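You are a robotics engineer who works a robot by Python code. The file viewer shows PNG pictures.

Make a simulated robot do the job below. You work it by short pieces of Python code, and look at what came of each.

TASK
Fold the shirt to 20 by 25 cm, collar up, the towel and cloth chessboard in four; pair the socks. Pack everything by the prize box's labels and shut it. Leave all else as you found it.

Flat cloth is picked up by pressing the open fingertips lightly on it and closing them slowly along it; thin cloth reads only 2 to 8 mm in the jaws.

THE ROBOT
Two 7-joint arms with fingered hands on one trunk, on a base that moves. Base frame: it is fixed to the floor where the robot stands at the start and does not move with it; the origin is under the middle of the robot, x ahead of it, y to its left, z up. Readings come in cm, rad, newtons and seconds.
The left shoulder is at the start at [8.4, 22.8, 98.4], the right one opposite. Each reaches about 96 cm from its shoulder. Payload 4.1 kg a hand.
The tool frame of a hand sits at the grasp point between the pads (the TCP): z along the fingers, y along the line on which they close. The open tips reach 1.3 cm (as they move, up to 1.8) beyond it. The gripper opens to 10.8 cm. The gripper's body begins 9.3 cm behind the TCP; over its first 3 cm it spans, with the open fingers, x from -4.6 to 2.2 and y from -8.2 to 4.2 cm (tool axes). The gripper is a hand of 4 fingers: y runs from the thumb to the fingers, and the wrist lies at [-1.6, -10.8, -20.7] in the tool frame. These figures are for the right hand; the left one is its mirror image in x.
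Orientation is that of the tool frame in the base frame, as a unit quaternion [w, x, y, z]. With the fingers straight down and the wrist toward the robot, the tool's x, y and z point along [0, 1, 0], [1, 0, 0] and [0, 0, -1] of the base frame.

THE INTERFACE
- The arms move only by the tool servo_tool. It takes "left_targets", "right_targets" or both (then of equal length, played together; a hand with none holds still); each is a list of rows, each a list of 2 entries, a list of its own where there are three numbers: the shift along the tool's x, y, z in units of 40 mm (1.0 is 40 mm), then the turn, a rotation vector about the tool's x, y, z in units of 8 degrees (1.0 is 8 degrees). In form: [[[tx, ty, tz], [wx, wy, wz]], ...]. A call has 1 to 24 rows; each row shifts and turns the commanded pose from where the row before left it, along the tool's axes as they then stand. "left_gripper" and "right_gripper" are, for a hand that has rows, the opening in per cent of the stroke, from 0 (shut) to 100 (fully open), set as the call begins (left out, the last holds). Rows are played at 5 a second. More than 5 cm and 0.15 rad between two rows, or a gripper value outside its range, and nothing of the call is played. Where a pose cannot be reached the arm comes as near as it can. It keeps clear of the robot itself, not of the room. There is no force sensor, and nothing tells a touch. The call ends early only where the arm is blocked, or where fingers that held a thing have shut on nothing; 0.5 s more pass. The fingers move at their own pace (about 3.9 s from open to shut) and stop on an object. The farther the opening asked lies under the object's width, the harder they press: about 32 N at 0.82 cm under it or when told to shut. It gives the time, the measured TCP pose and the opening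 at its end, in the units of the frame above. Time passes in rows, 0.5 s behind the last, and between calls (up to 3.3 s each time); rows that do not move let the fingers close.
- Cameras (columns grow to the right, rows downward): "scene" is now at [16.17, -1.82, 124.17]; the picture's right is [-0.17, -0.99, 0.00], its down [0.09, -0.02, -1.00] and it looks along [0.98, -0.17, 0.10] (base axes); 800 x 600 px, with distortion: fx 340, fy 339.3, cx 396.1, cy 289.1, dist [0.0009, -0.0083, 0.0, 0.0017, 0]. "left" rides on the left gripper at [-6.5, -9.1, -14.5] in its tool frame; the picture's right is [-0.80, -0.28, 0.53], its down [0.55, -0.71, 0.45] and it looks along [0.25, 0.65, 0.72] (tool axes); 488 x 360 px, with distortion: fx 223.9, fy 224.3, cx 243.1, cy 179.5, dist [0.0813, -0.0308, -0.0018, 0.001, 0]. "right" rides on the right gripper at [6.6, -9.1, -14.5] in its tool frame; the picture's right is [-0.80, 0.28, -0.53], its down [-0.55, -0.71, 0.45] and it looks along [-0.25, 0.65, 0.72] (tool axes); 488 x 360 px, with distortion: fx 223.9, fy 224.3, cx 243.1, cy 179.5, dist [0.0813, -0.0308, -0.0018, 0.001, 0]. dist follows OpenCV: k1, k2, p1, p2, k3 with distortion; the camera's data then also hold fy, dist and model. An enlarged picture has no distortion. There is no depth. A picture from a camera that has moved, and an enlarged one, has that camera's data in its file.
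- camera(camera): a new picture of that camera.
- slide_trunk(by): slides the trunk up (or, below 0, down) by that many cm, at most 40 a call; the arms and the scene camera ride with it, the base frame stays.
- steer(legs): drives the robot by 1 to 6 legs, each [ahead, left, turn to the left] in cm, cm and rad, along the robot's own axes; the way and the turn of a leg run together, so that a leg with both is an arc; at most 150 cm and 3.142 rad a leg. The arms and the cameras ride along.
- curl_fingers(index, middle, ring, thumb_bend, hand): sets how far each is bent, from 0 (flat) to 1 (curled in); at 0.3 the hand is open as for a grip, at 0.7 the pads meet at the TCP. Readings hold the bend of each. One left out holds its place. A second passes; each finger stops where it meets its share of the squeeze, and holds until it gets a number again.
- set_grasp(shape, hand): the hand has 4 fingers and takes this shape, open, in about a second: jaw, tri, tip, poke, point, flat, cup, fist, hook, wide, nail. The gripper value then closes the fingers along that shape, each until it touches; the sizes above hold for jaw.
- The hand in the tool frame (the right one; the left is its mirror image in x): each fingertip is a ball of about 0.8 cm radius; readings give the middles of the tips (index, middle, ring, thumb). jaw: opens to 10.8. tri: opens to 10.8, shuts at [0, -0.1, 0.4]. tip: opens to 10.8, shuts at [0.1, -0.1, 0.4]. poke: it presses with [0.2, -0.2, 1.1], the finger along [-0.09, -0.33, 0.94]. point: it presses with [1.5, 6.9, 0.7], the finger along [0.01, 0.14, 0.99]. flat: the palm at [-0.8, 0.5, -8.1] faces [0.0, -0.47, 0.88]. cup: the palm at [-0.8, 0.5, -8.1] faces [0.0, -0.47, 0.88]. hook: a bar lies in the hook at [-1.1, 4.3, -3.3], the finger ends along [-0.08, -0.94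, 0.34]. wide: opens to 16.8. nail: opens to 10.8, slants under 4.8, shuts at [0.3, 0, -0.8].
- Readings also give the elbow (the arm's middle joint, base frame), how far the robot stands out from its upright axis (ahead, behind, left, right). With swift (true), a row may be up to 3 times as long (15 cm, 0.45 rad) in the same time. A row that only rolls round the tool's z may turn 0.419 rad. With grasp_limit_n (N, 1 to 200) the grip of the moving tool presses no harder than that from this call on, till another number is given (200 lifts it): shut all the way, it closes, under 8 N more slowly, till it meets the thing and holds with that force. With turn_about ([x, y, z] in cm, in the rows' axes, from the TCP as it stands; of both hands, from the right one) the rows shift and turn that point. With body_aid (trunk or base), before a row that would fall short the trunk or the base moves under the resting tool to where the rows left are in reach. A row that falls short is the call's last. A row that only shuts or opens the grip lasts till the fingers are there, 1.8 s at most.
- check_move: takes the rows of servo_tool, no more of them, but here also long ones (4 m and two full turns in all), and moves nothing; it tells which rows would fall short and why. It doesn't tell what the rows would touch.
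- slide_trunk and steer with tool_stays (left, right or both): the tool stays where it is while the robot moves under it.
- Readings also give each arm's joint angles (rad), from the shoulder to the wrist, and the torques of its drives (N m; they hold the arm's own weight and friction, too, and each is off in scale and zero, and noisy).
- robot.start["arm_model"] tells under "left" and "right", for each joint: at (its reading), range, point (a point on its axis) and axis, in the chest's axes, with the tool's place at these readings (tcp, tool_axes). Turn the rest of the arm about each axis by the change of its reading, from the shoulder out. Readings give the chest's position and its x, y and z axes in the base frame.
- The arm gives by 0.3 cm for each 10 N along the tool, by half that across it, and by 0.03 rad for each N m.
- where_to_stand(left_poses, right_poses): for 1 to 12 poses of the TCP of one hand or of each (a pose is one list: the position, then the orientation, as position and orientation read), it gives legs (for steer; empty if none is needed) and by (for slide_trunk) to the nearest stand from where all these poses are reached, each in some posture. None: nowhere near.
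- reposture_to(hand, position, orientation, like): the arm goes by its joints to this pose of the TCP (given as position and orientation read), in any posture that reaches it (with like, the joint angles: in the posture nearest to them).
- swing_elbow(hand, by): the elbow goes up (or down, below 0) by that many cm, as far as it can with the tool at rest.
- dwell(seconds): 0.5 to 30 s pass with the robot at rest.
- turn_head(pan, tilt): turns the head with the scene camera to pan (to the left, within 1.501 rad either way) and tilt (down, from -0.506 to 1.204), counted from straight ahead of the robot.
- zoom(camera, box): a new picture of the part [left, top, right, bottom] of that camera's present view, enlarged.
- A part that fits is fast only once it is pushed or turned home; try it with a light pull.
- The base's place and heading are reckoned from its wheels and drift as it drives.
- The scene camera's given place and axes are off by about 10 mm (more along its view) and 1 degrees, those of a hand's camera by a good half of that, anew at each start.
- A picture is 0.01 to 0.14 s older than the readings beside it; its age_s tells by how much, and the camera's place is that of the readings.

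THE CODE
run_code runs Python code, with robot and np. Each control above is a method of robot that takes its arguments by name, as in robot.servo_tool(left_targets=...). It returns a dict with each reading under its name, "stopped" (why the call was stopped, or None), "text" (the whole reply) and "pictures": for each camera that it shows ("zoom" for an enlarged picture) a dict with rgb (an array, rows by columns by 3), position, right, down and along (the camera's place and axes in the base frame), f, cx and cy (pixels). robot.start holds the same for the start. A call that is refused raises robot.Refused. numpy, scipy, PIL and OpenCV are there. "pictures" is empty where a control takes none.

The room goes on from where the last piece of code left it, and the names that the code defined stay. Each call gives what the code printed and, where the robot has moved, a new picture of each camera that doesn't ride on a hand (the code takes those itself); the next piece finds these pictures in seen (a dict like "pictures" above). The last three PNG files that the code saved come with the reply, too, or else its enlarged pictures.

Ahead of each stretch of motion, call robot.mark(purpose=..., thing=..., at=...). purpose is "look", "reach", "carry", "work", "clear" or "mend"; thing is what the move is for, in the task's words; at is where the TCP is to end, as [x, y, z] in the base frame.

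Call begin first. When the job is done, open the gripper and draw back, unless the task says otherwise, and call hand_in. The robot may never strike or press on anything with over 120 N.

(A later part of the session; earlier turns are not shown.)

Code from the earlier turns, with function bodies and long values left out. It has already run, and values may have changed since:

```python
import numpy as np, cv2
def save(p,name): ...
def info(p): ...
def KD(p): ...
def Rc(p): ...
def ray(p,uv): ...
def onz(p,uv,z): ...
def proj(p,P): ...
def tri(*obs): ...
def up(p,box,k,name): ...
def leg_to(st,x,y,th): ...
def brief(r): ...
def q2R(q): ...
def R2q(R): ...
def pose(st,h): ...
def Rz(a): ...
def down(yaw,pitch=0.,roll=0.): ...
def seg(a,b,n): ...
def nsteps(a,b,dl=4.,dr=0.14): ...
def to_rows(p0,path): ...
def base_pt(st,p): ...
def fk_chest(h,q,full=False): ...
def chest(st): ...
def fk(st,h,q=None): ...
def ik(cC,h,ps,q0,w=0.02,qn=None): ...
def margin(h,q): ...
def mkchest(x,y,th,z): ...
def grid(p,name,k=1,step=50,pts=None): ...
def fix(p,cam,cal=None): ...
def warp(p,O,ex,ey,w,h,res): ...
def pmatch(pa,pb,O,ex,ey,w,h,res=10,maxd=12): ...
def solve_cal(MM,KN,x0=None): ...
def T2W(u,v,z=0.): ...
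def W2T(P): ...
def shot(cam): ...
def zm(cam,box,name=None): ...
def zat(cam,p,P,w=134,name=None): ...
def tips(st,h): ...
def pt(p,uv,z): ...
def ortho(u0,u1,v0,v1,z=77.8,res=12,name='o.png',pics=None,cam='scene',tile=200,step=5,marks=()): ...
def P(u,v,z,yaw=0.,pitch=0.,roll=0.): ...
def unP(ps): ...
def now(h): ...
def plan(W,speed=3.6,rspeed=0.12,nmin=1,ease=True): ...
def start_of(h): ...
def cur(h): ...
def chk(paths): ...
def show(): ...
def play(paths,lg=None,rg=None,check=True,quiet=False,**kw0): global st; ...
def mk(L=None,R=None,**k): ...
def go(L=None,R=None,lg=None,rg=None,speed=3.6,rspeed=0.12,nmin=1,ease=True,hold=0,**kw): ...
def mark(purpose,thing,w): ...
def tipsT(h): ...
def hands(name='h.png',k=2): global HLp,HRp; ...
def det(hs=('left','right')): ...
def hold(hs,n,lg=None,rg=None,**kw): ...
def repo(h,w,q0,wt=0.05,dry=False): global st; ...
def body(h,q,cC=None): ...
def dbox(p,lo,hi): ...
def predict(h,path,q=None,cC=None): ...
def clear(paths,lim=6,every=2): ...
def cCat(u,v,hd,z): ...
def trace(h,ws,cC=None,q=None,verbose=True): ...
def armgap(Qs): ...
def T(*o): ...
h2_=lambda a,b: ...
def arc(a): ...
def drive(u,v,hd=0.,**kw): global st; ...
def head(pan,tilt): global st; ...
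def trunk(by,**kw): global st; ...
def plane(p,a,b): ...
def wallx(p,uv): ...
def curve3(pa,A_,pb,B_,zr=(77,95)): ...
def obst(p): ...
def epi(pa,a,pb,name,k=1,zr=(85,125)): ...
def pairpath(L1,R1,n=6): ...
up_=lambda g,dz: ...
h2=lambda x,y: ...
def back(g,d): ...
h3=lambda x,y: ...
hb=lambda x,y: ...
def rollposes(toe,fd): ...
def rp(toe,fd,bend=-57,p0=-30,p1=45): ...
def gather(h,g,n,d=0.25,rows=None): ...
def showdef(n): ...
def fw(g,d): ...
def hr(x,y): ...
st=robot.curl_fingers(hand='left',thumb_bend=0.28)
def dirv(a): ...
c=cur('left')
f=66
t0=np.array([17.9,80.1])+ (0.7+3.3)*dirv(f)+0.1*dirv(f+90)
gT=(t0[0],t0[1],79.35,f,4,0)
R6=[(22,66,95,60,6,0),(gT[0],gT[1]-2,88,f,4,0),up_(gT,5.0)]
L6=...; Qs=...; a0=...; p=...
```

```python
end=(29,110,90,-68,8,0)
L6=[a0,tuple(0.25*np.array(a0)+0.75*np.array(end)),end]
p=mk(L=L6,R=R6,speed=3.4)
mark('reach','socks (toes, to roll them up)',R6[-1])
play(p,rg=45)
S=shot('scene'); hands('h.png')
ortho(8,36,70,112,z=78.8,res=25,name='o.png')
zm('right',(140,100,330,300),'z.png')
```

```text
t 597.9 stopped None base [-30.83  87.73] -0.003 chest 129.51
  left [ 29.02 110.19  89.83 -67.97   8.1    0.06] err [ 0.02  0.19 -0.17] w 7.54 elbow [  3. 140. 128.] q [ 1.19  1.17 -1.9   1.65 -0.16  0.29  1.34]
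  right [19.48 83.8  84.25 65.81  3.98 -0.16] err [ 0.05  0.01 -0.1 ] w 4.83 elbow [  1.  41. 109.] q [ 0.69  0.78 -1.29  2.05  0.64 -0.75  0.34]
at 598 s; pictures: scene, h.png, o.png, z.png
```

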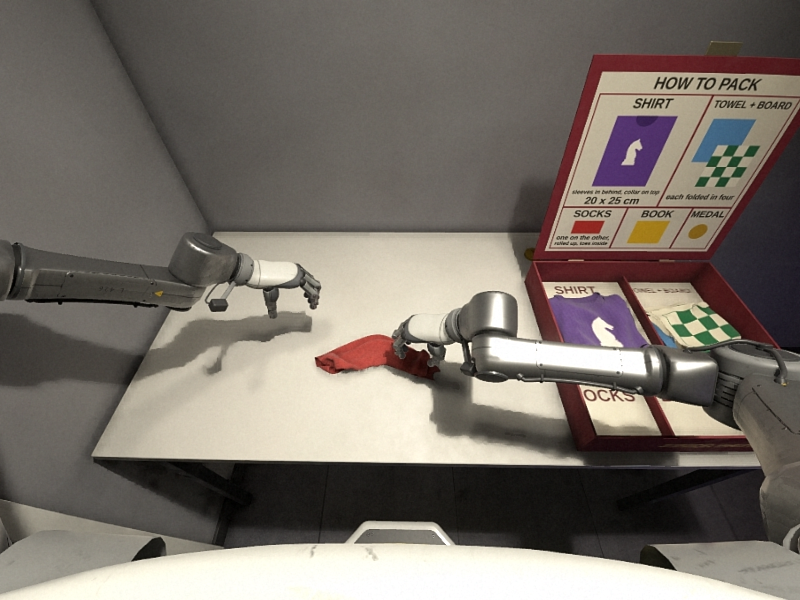

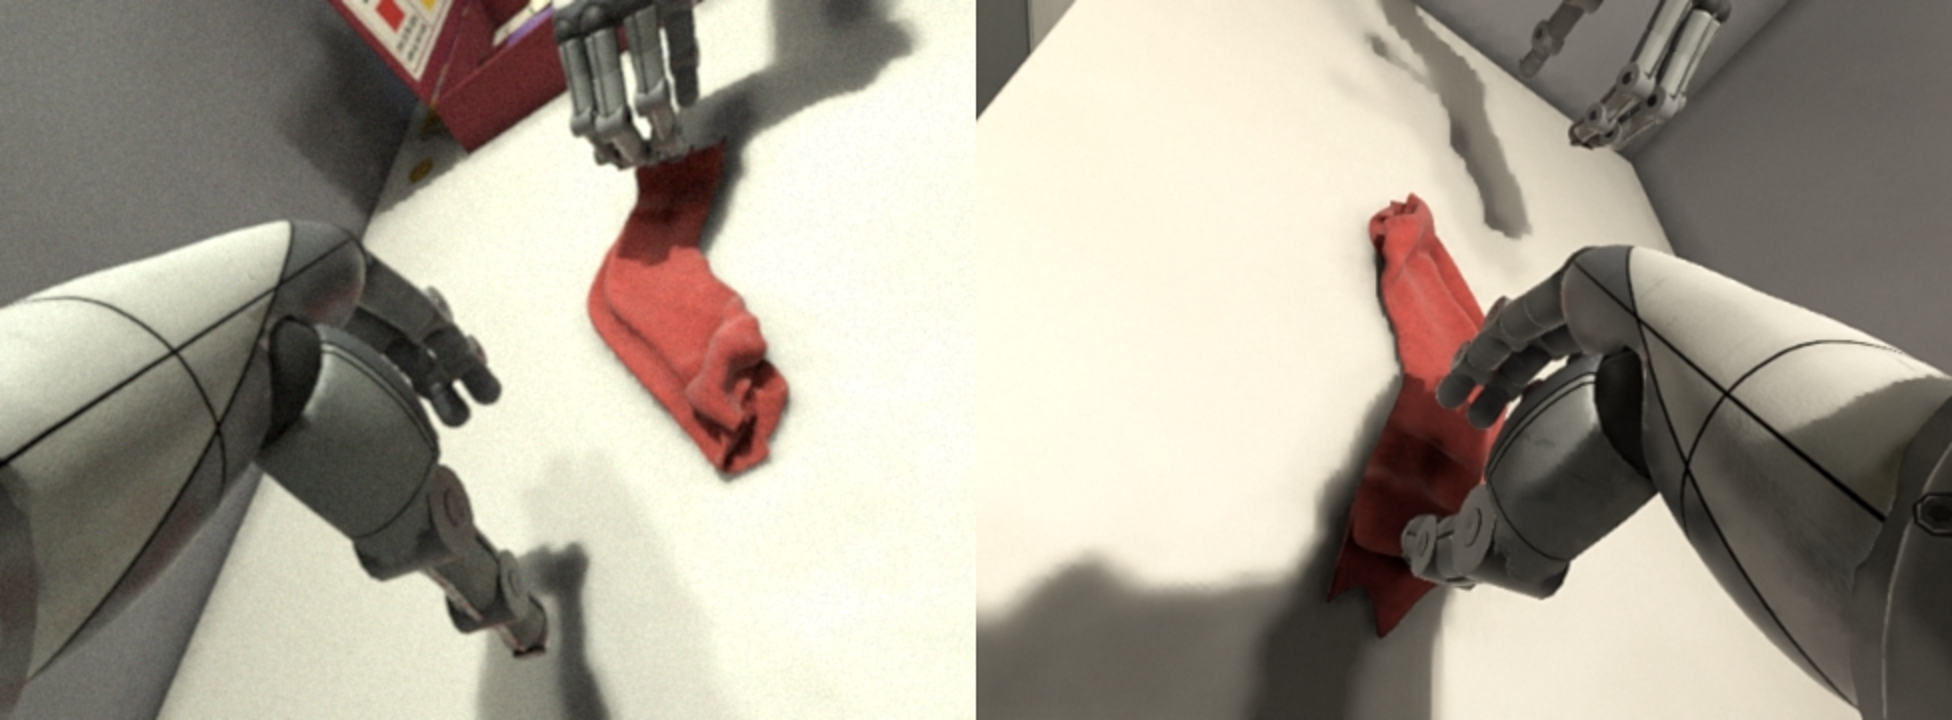

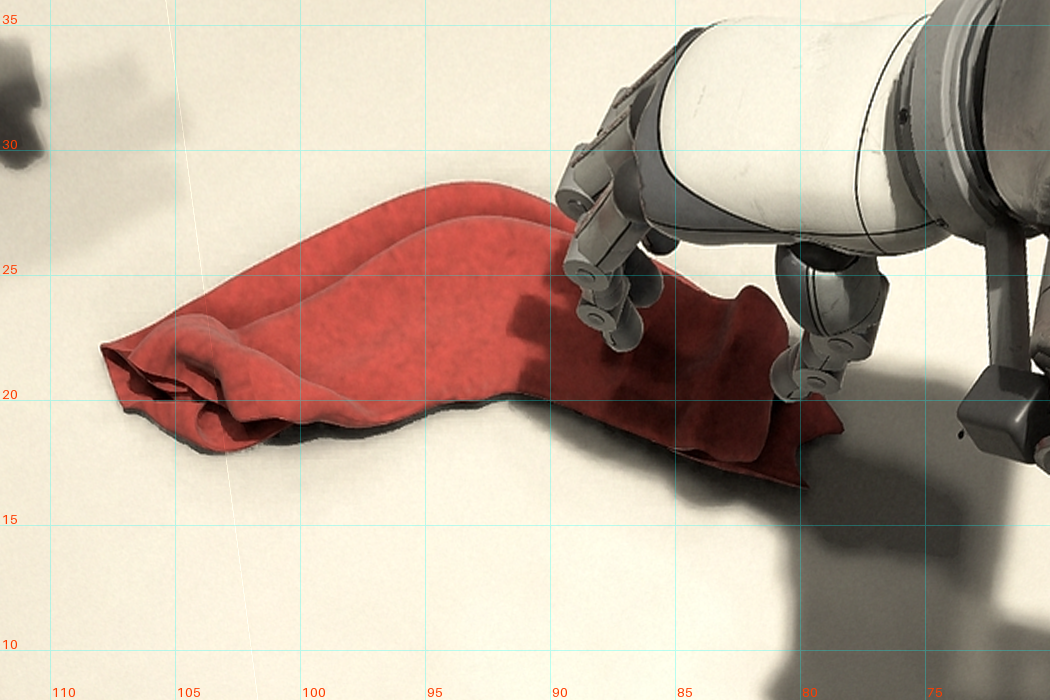

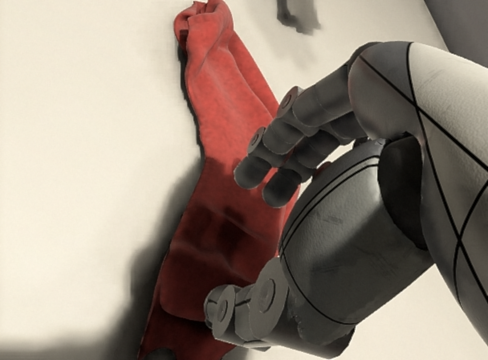

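```python
a=zm('left',(320,140,420,245),'z.png')
c_=zat('scene',S,T2W(21,103,79),60,'z3.png')
b=zm('right',(160,200,280,325),'z2.png')
```

```text
at 598 s; pictures: z.png, z3.png, z2.png
```

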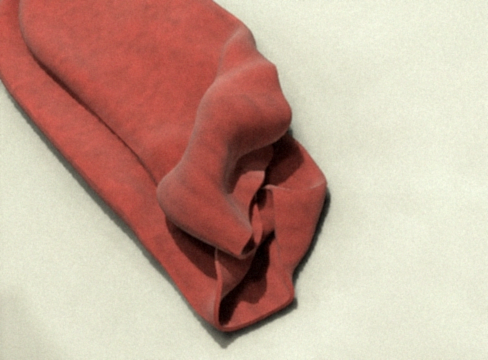

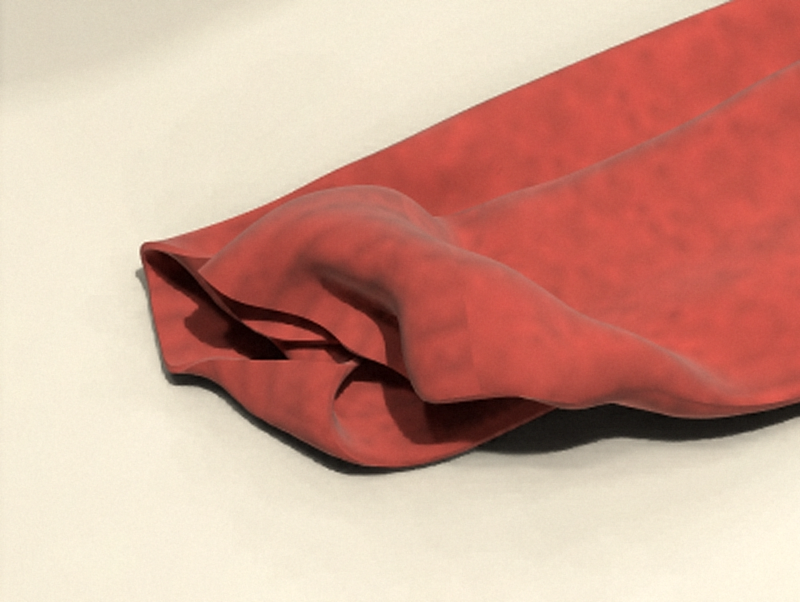

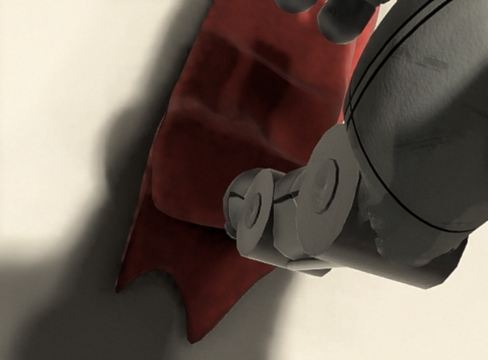

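```python
print('notch',pt(b,(160,270),78.0),'spikes',pt(b,(118,291),78.0),pt(b,(191,343),78.0))
for z in (79,79.5,80): print('A edge',z,pt(b,(158,208),z),pt(b,(222,227),z), 'ridge',pt(b,(185,105),z+0.5),pt(b,(300,165),z+0.5))
```

```text
notch [18.38 80.15 78.  ] spikes [17.12 79.63 78.  ] [19.4 78.2 78. ]
A edge 79 [17.85 81.7  79.  ] [19.98 81.19 79.  ] ridge [18.48 84.77 79.5 ] [22.76 83.12 79.5 ]
A edge 79.5 [17.64 81.59 79.5 ] [19.71 81.09 79.5 ] ridge [18.25 84.58 80.  ] [22.42 82.97 80.  ]
A edge 80 [17.43 81.48 80.  ] [19.45 80.99 80.  ] ridge [18.02 84.39 80.5 ] [22.08 82.81 80.5 ]
at 598 s; pictures: none, as the robot has not moved
```

```python
t0=np.array([18.4,80.15])+ (0.6+3.3)*dirv(f)+0.0*dirv(f+90)
gT=(t0[0],t0[1],79.35,f,4,0); print(gT)
go(R=[up_(gT,2),gT],speed=1.5,quiet=True)
mark('work','socks (roll up from the toes)',gT)
rows=[back((gT[0],gT[1],79.35-0.015*(i+1),f,4-0.3*(i+1),0),min(2.0,0.27*(i+1))) for i in range(9)]
play({'right':[P(*w) for w in rows]},rg=0)
print(st['right_bend'])
S=shot('scene'); hands('h.png')
zm('right',(160,140,320,290),'z.png')
```

```text
(np.float64(19.98627290799562), np.float64(83.71282728480615), 79.35, 66, 4, 0)
t 601.7 stopped None base [-30.83  87.73] -0.003 chest 129.52
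  left [ 28.97 110.18  89.87 -67.96   8.21   0.05] err [-0.03  0.18 -0.13] w 7.52 elbow [  3. 140. 128.] q [ 1.19  1.17 -1.9   1.65 -0.16  0.29  1.34]
  right [19.32 81.99 79.6  66.17  1.34 -0.09] err [0.15 0.11 0.39] w 0.0 elbow [ -0.  42. 108.] q [ 0.66  0.77 -1.32  1.96  0.64 -0.7   0.28]
[0.67, 0.7, 0.72, 0.69]
at 603 s; pictures: scene, h.png, z.png
```

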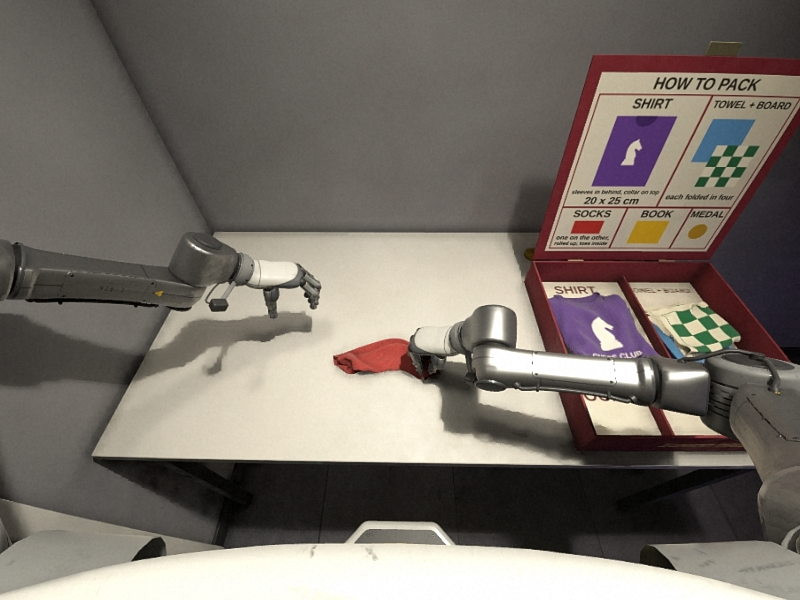

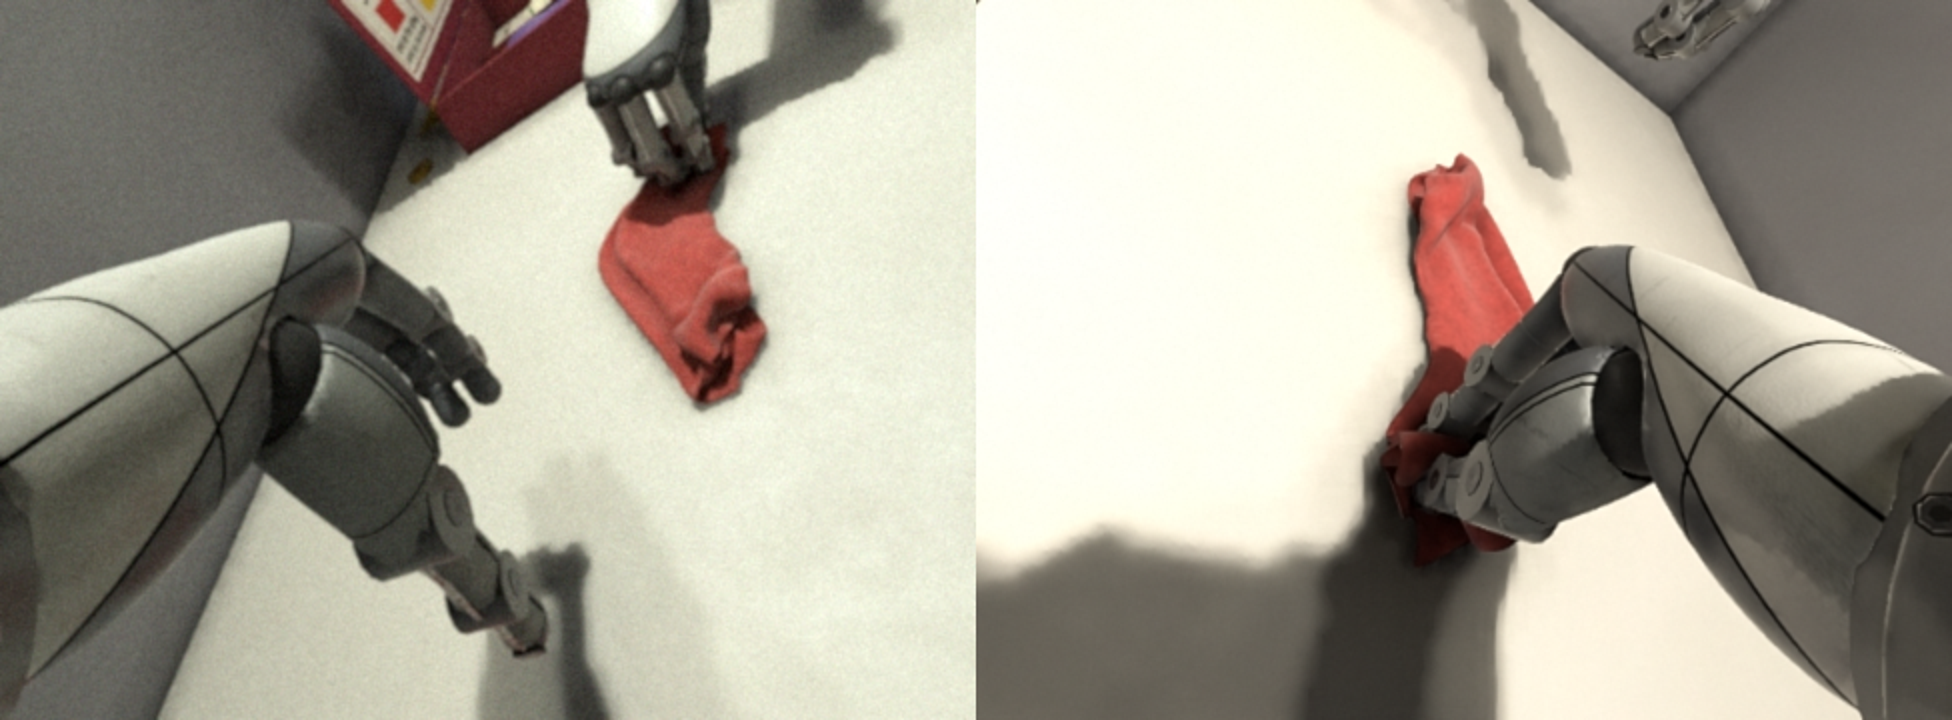

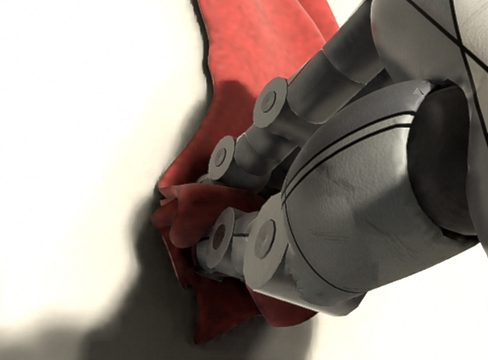

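```python
c=cur('right'); g0=(c[0],c[1],79.4,f,1,0)
def roll_w(g0,dx,z,pitch,yaw=None,roll=0):
    y=g0[3] if yaw is None else yaw
    q=np.array(g0[:2])+dx*dirv(g0[3]); return (q[0],q[1],z,y,pitch,roll)
R7=[roll_w(g0,0.3,81.2,-5),roll_w(g0,1.6,83.4,-20)]
R8=R7+[roll_w(g0,4,84.0,-40),roll_w(g0,6.5,82.5,-55)]
p=mk(R=R8,speed=1.2,rspeed=0.1); print(chk(p)); Qs=clear(p)
go(R=R7,speed=1.2,rspeed=0.1)
S=shot('scene'); hands('h.png')
zm('right',(160,140,320,290),'z.png')
c_=zat('scene',S,T2W(20,85,81),70,'z3.png')
```

```text
(True, 'every row is in reach')
 clear right {} end q [ 1.17  0.15 -1.5   1.27  1.28 -1.58  0.23] min margin 0.43
t 609.2 stopped None base [-30.83  87.73] -0.003 chest 129.51
  left [ 29.   110.17  89.87 -67.96   8.21   0.05] err [ 0.    0.17 -0.13] w 7.52 elbow [  3. 140. 128.] q [ 1.19  1.17 -1.9   1.65 -0.16  0.29  1.34]
  right [ 19.84  83.28  83.4   66.28 -20.01   0.02] err [ 0.02 -0.07  0.  ] w 0.0 elbow [  8.  48. 113.] q [ 0.93  0.64 -1.4   1.94  0.9  -1.14  0.37]
at 611 s; pictures: scene, h.png, z.png, z3.png
```

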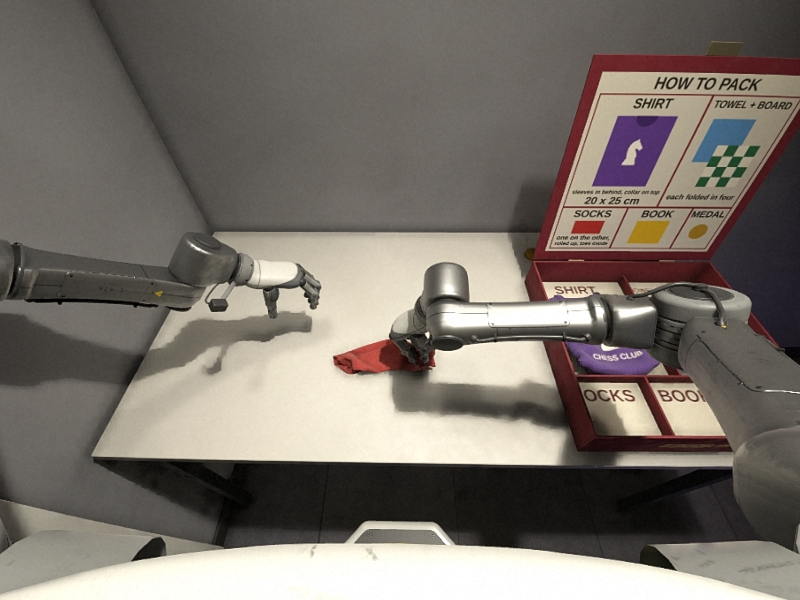

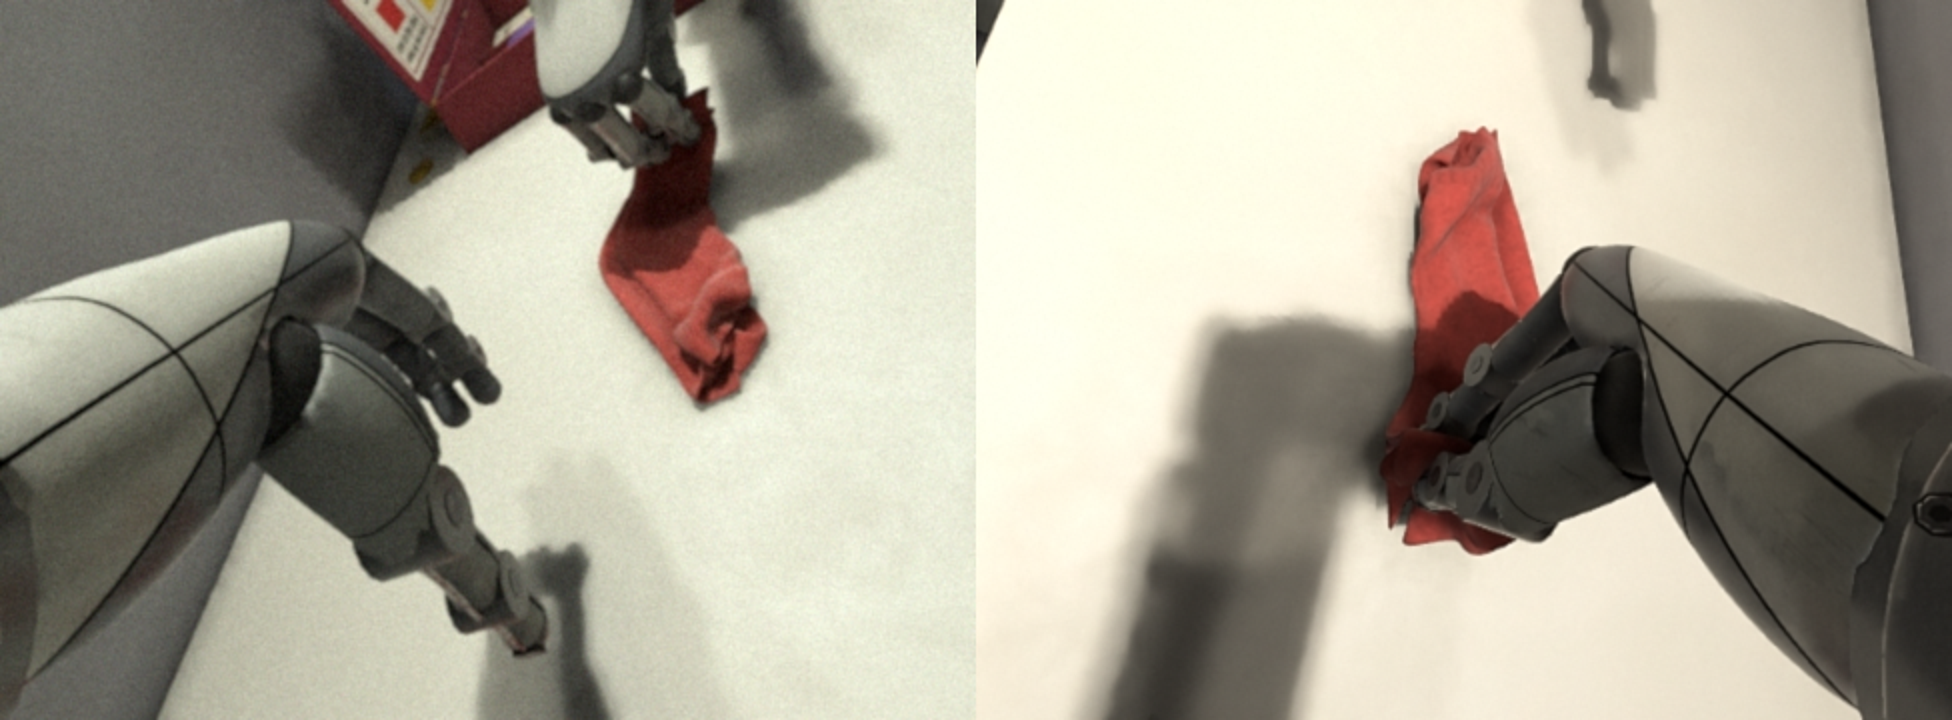

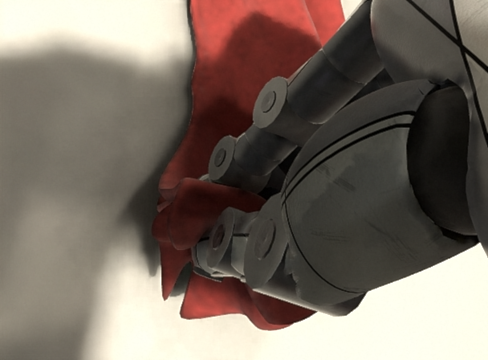

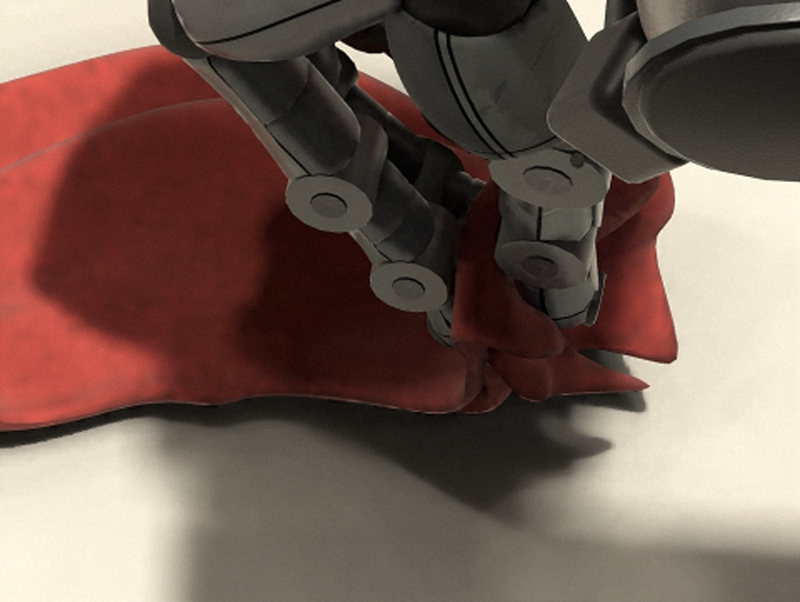

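```python
R9=[(20.3,83.6,89,68,-8,-6),(20.5,82,97,70,0,-15),(19.5,79,104.5,68,0,-20)]
L9=[(31,113,91,-70,10,0),(34,117,92,-72,14,0),(35,119,92,-72,16,0)]
p=mk(L=L9,R=R9,speed=2.0,rspeed=0.1); print(chk(p)); Qs=clear(p); armgap(Qs)
R10=R9+[(20,80,100,68,0,-20),(23,87,92,72,0,-16),(26,95,85,82,0,-6),(27.5,98,81,88,0,0),(27.5,96,81.5,88,40,0)]
p2=mk(R=R10,speed=2.0,rspeed=0.1); print(chk(p2)); Qs=clear(p2)
```

```text
(True, 'every row is in reach')
 clear left {('upper', 'leftwall'): (4.7, 2), ('fore', 'leftwall'): (4.8, 10)} end q [ 1.1   1.15 -1.79  1.25 -0.01  0.76  1.12] min margin 0.68
 clear right {} end q [ 0.96  1.   -1.19  2.49  0.64 -1.16  0.45] min margin 0.02
 arm gap (22.2, 'palm', 'palm', 0)
(True, 'every row is in reach')
 clear right {('thenar', 'table'): (4.5, 34), ('wrist', 'table'): (5.3, 34)} end q [ 0.62  0.34 -0.76  1.28  1.98 -0.82 -1.44] min margin 0.04
at 616 s; pictures: scene
```

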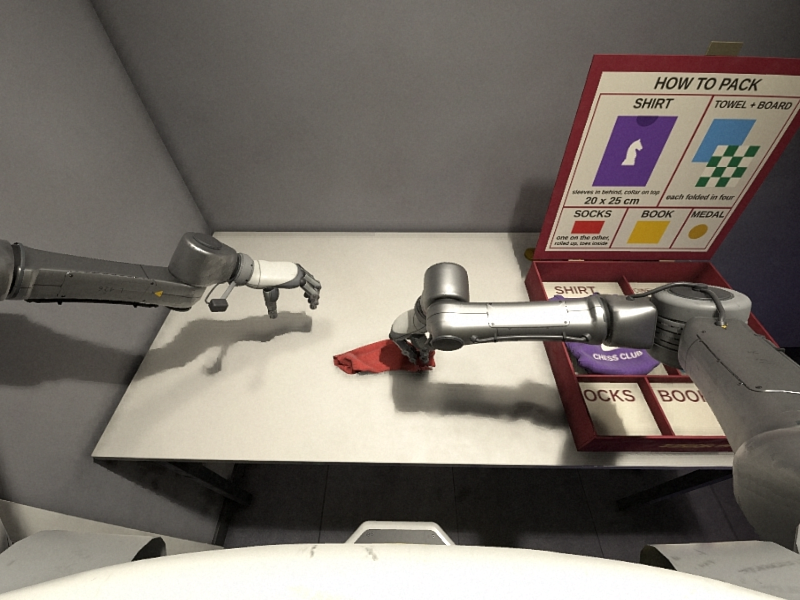

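```python
R9=[(20.6,83.8,88.5,68,-8,-6),(21.8,83,95,70,0,-14),(22.3,81.5,100.0,70,0,-20)]
p=mk(L=L9,R=R9,speed=1.8,rspeed=0.1)
play(p)
S=shot('scene'); hands('h.png')
c_=zat('scene',S,T2W(22,84,88),150,'z3.png')
```

```text
t 622.0 stopped None base [-30.83  87.73] -0.003 chest 129.69
  left [ 34.97 119.15  91.83 -71.91  15.9   -0.22] err [-0.03  0.15 -0.17] w 7.52 elbow [  3. 141. 126.] q [ 1.09  1.15 -1.77  1.25 -0.02  0.76  1.13]
  right [ 22.34  81.51  99.96  69.82  -0.22 -20.26] err [ 0.04  0.01 -0.04] w 0.0 elbow [  5.  40. 118.] q [ 0.93  0.9  -1.25  2.35  0.56 -1.1   0.39]
at 624 s; pictures: scene, h.png, z3.png
```

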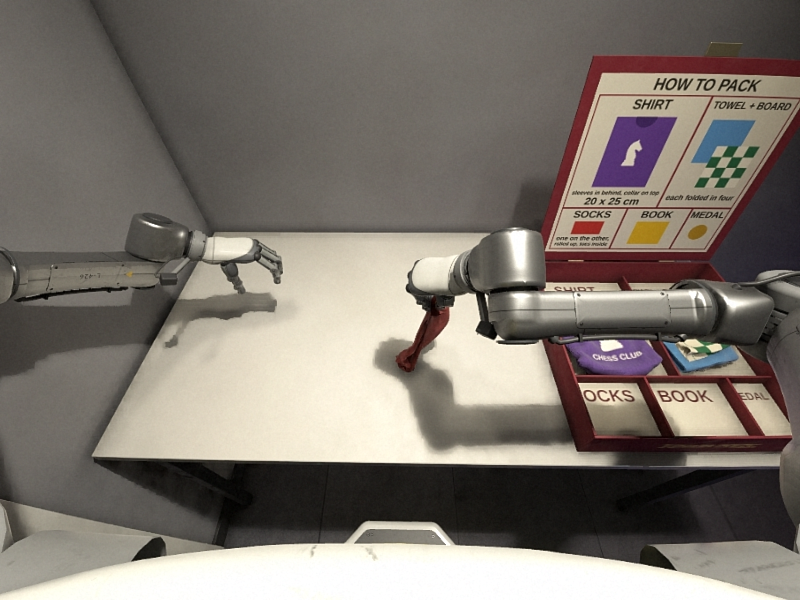

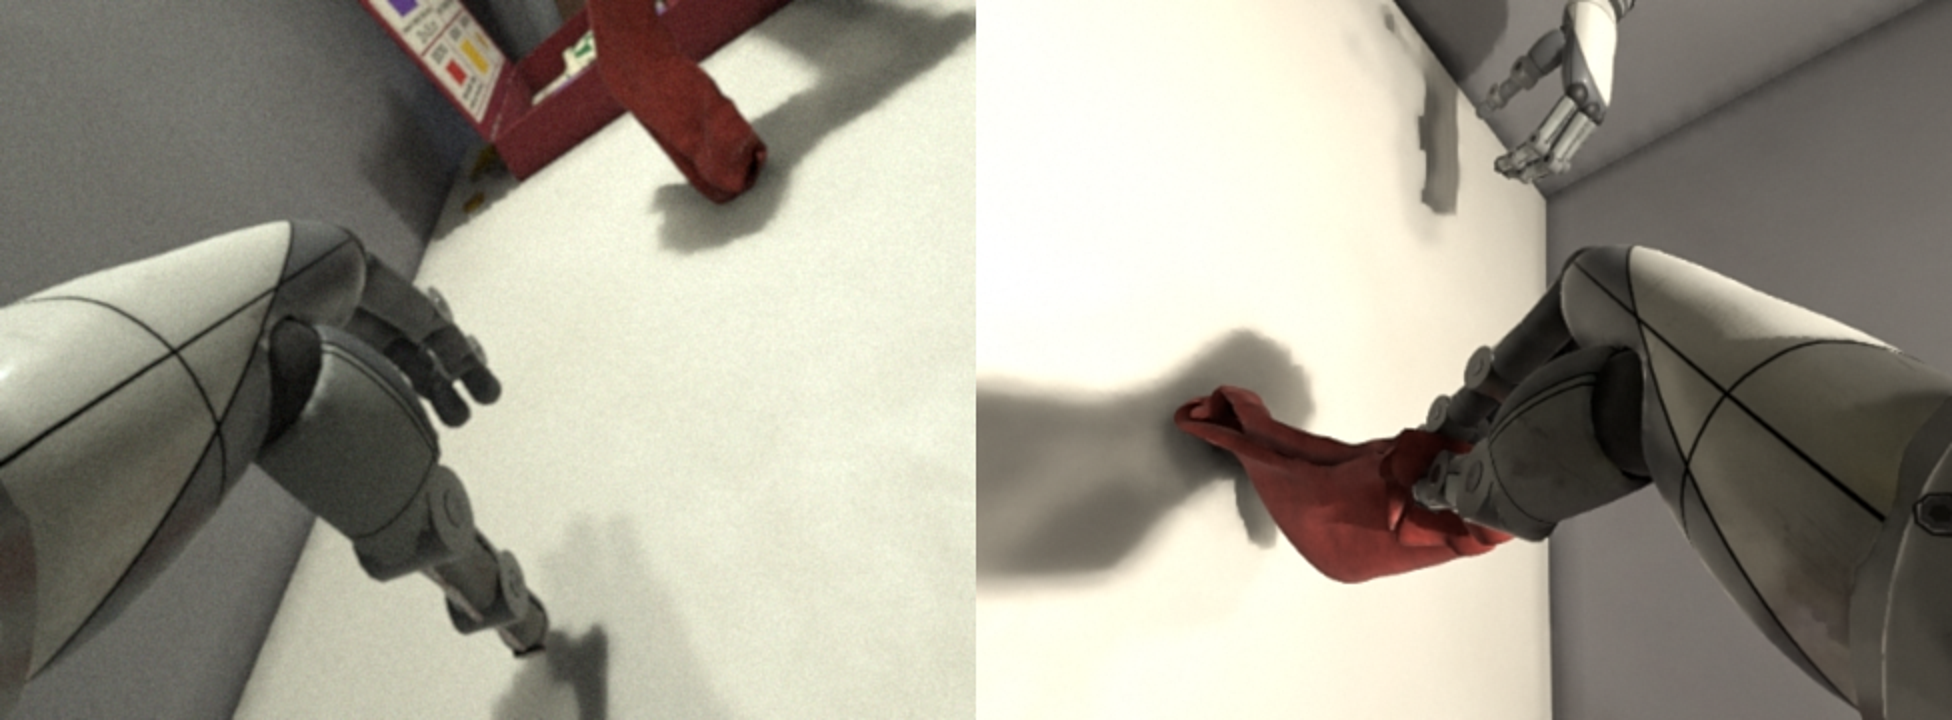

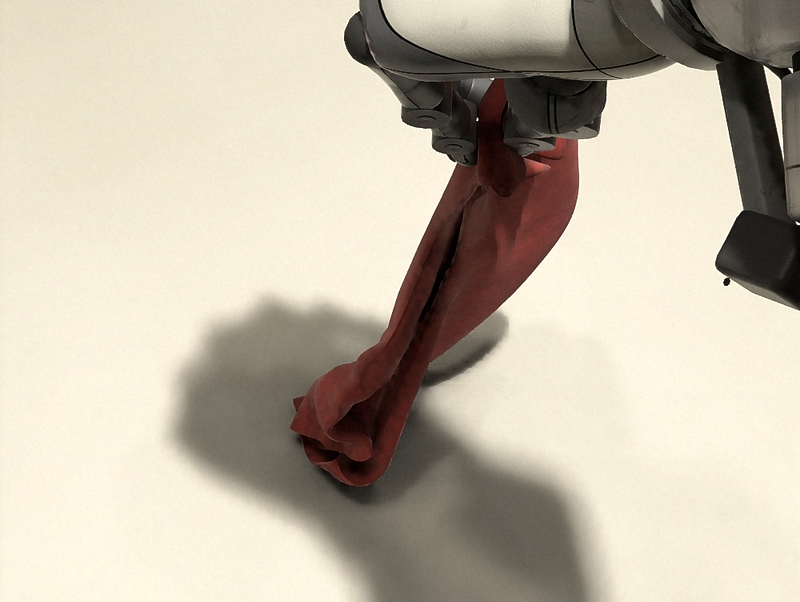

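```python
R9=[(22.2,80.5,102.5,70,0,-20),(21.8,79,104.2,70,0,-20)]
p=mk(R=R9,speed=1.3); print(chk(p)); 
play(p)
S=shot('scene'); hands('h.png')
c_=zat('scene',S,T2W(22,81,90),150,'z3.png')
zm('left',(290,0,410,100),'z.png')
```

```text
(True, 'every row is in reach')
t 629.2 stopped None base [-30.83  87.73] -0.003 chest 129.69
  left [ 34.97 119.14  91.85 -71.93  15.8   -0.09] err [-0.03  0.14 -0.15] w 7.52 elbow [  3. 141. 126.] q [ 1.09  1.15 -1.77  1.25 -0.02  0.76  1.13]
  right [ 21.8   78.95 104.16  69.86  -0.15 -20.11] err [ 0.   -0.05 -0.04] w 0.0 elbow [  4.  38. 122.] q [ 0.98  1.   -1.2   2.43  0.68 -1.1   0.39]
at 632 s; pictures: scene, h.png, z3.png, z.png
```

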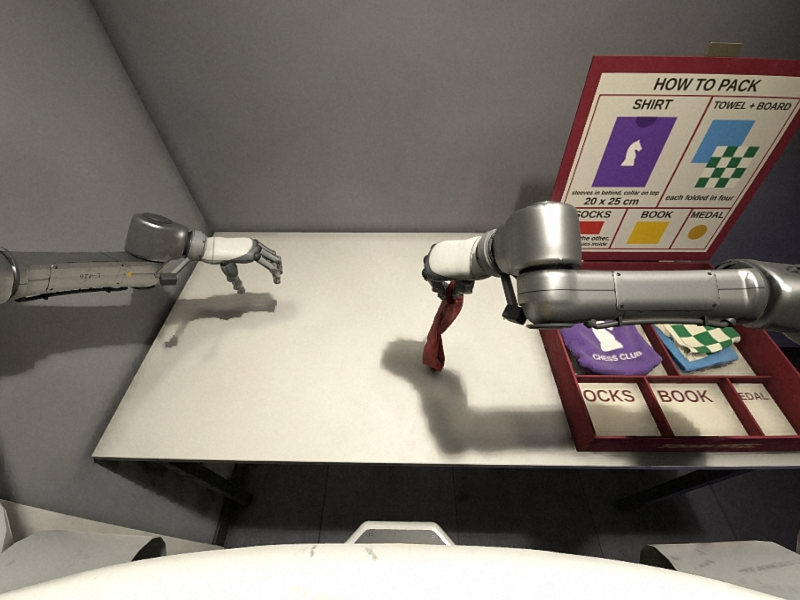

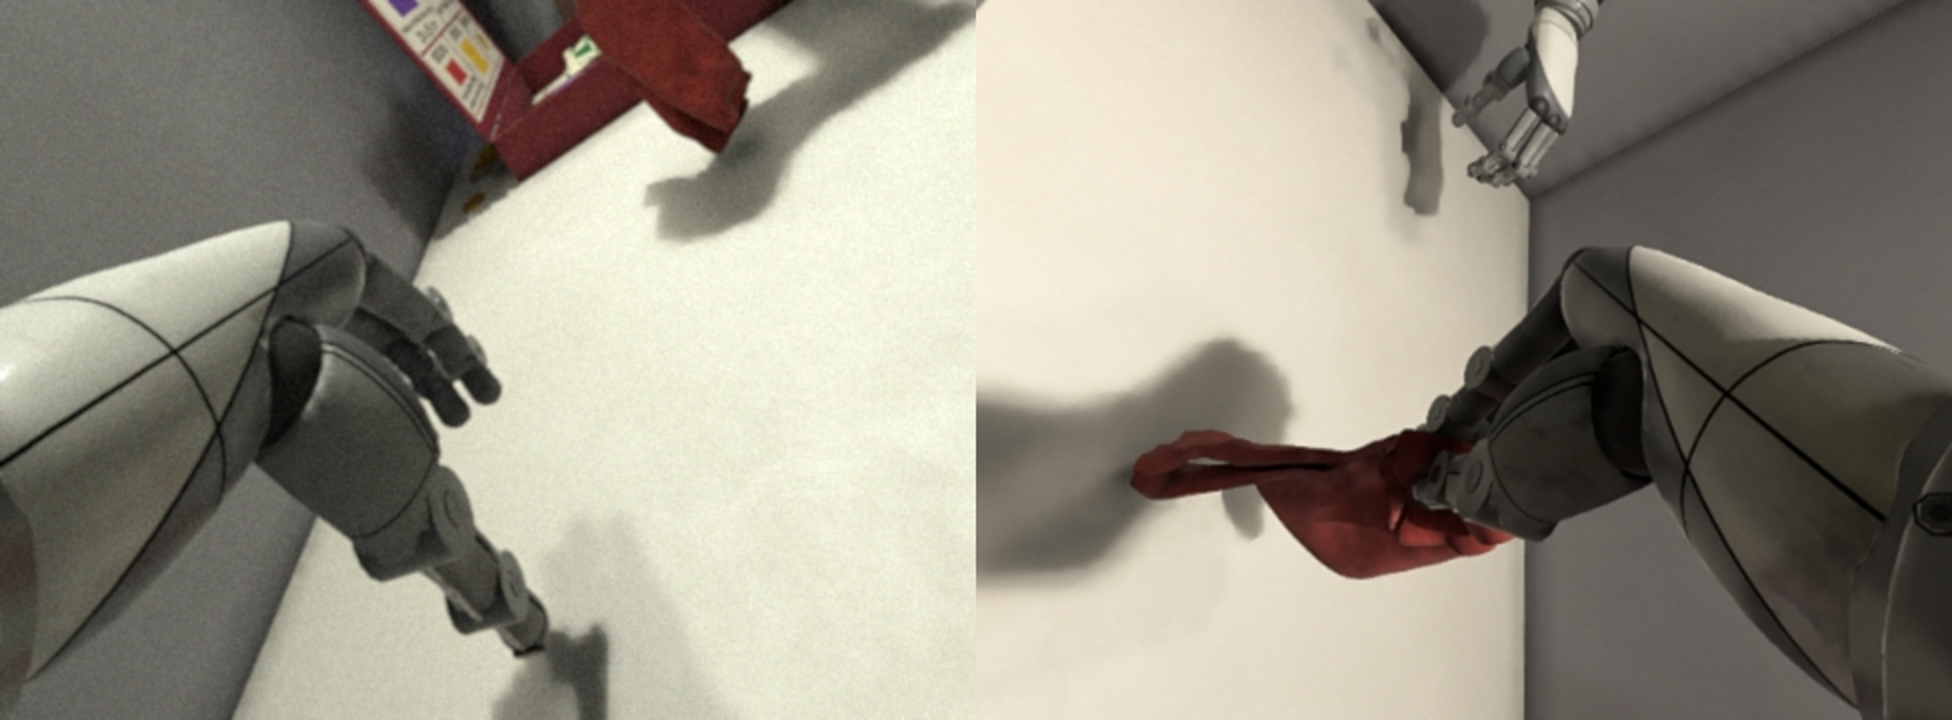

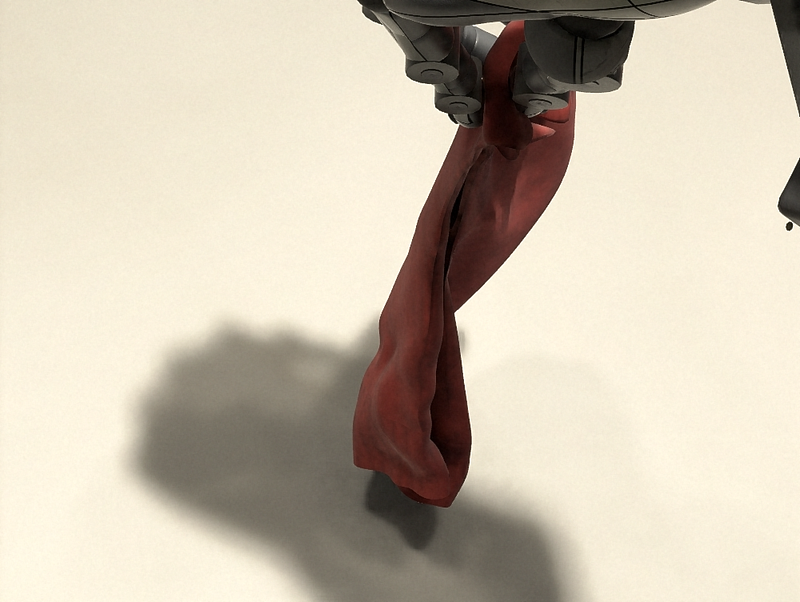

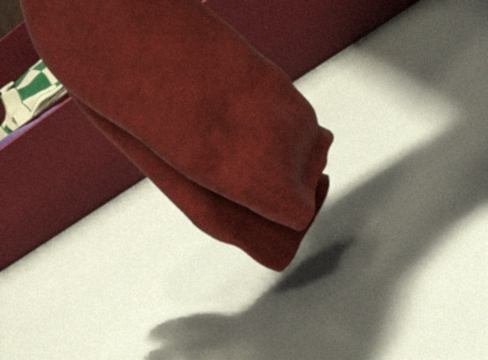

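```python
a=zm('left',(290,0,410,100),None) if False else zm('left',(290,0,410,100),'z.png')
c_=zat('scene',S,T2W(20,80,82),70,'z3.png')
b=zm('right',(60,200,150,267),'z2.png')
```

```text
at 636 s; pictures: z.png, z3.png, z2.png
```

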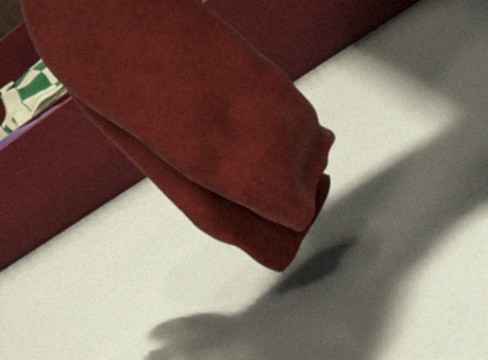

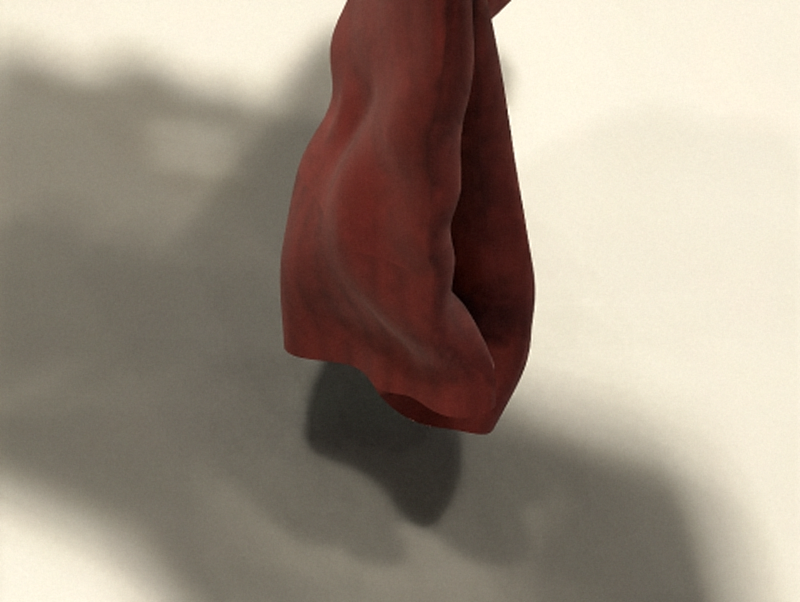

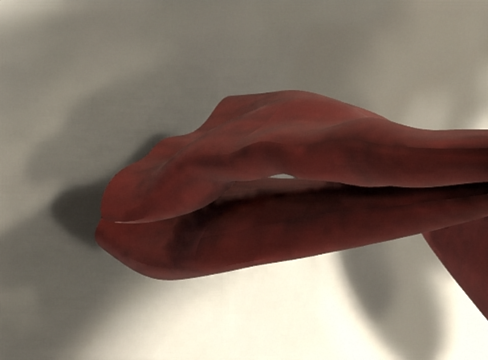

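```python
print('A outer',T((a,(310,229)),(c_,(285,350)),(b,(223,97))))
print('A inner',T((a,(333,133)),(c_,(490,412)),(b,(102,210))))
print('B inner',T((a,(326,177)),(c_,(490,432)),(b,(96,235))))
print('B outer ray',[pt(a,(283,269),z) for z in (79.5,80,80.5,81)])
print('heel',T((HRp,hr(1350,577)),(HLp,(578/2,20/2))))
```

```text
A outer (array([19.64, 82.38, 80.87]), array([0.13, 0.01, 0.13]))
A inner (array([17.13, 78.75, 83.21]), array([0.05, 0.08, 0.09]))
B inner (array([17.83, 78.45, 81.15]), array([0.09, 0.09, 0.05]))
B outer ray [array([21.44, 82.  , 79.5 ]), array([21.51, 83.  , 80.  ]), array([21.58, 83.99, 80.5 ]), array([21.65, 84.99, 81.  ])]
heel (array([27.02, 74.44, 94.39]), array([1.13, 1.13]))
at 636 s; pictures: none, as the robot has not moved
```

```python
R11=[(24.0,76.0,103.6,38,0,-20),(25.3,78.5,101.0,38,0,-20),(27.3,82.8,97.0,42,0,-20),(29.3,87,92.5,52,0,-18)]
R12=R11+[(30.5,92,86,72,0,-8),(31,96,81.5,86,0,0),(31,94,81.5,86,40,0)]
p2=mk(R=R12,speed=1.8,rspeed=0.1); print(chk(p2)); Qs=clear(p2)
p=mk(R=R11,speed=1.8,rspeed=0.1)
play(p)
S=shot('scene'); hands('h.png')
c_=zat('scene',S,T2W(25,82,83),150,'z3.png')
```

```text
(True, 'every row is in reach')
 clear right {('thenar', 'table'): (4.5, 30), ('wrist', 'table'): (5.3, 30)} end q [ 0.66  0.32 -0.72  1.14  2.03 -0.87 -1.51] min margin 0.08
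t 644.5 stopped None base [-30.83  87.73] -0.003 chest 129.61
  left [ 34.99 119.23  91.82 -71.93  15.8   -0.09] err [-0.01  0.23 -0.18] w 7.52 elbow [  3. 141. 126.] q [ 1.09  1.16 -1.77  1.25 -0.02  0.76  1.13]
  right [ 29.31  86.98  92.4   52.02  -0.17 -18.1 ] err [ 0.01 -0.02 -0.1 ] w 0.0 elbow [  9.  49. 113.] q [ 0.95  0.62 -1.34  1.97  0.39 -1.15  0.66]
at 646 s; pictures: scene, h.png, z3.png
```

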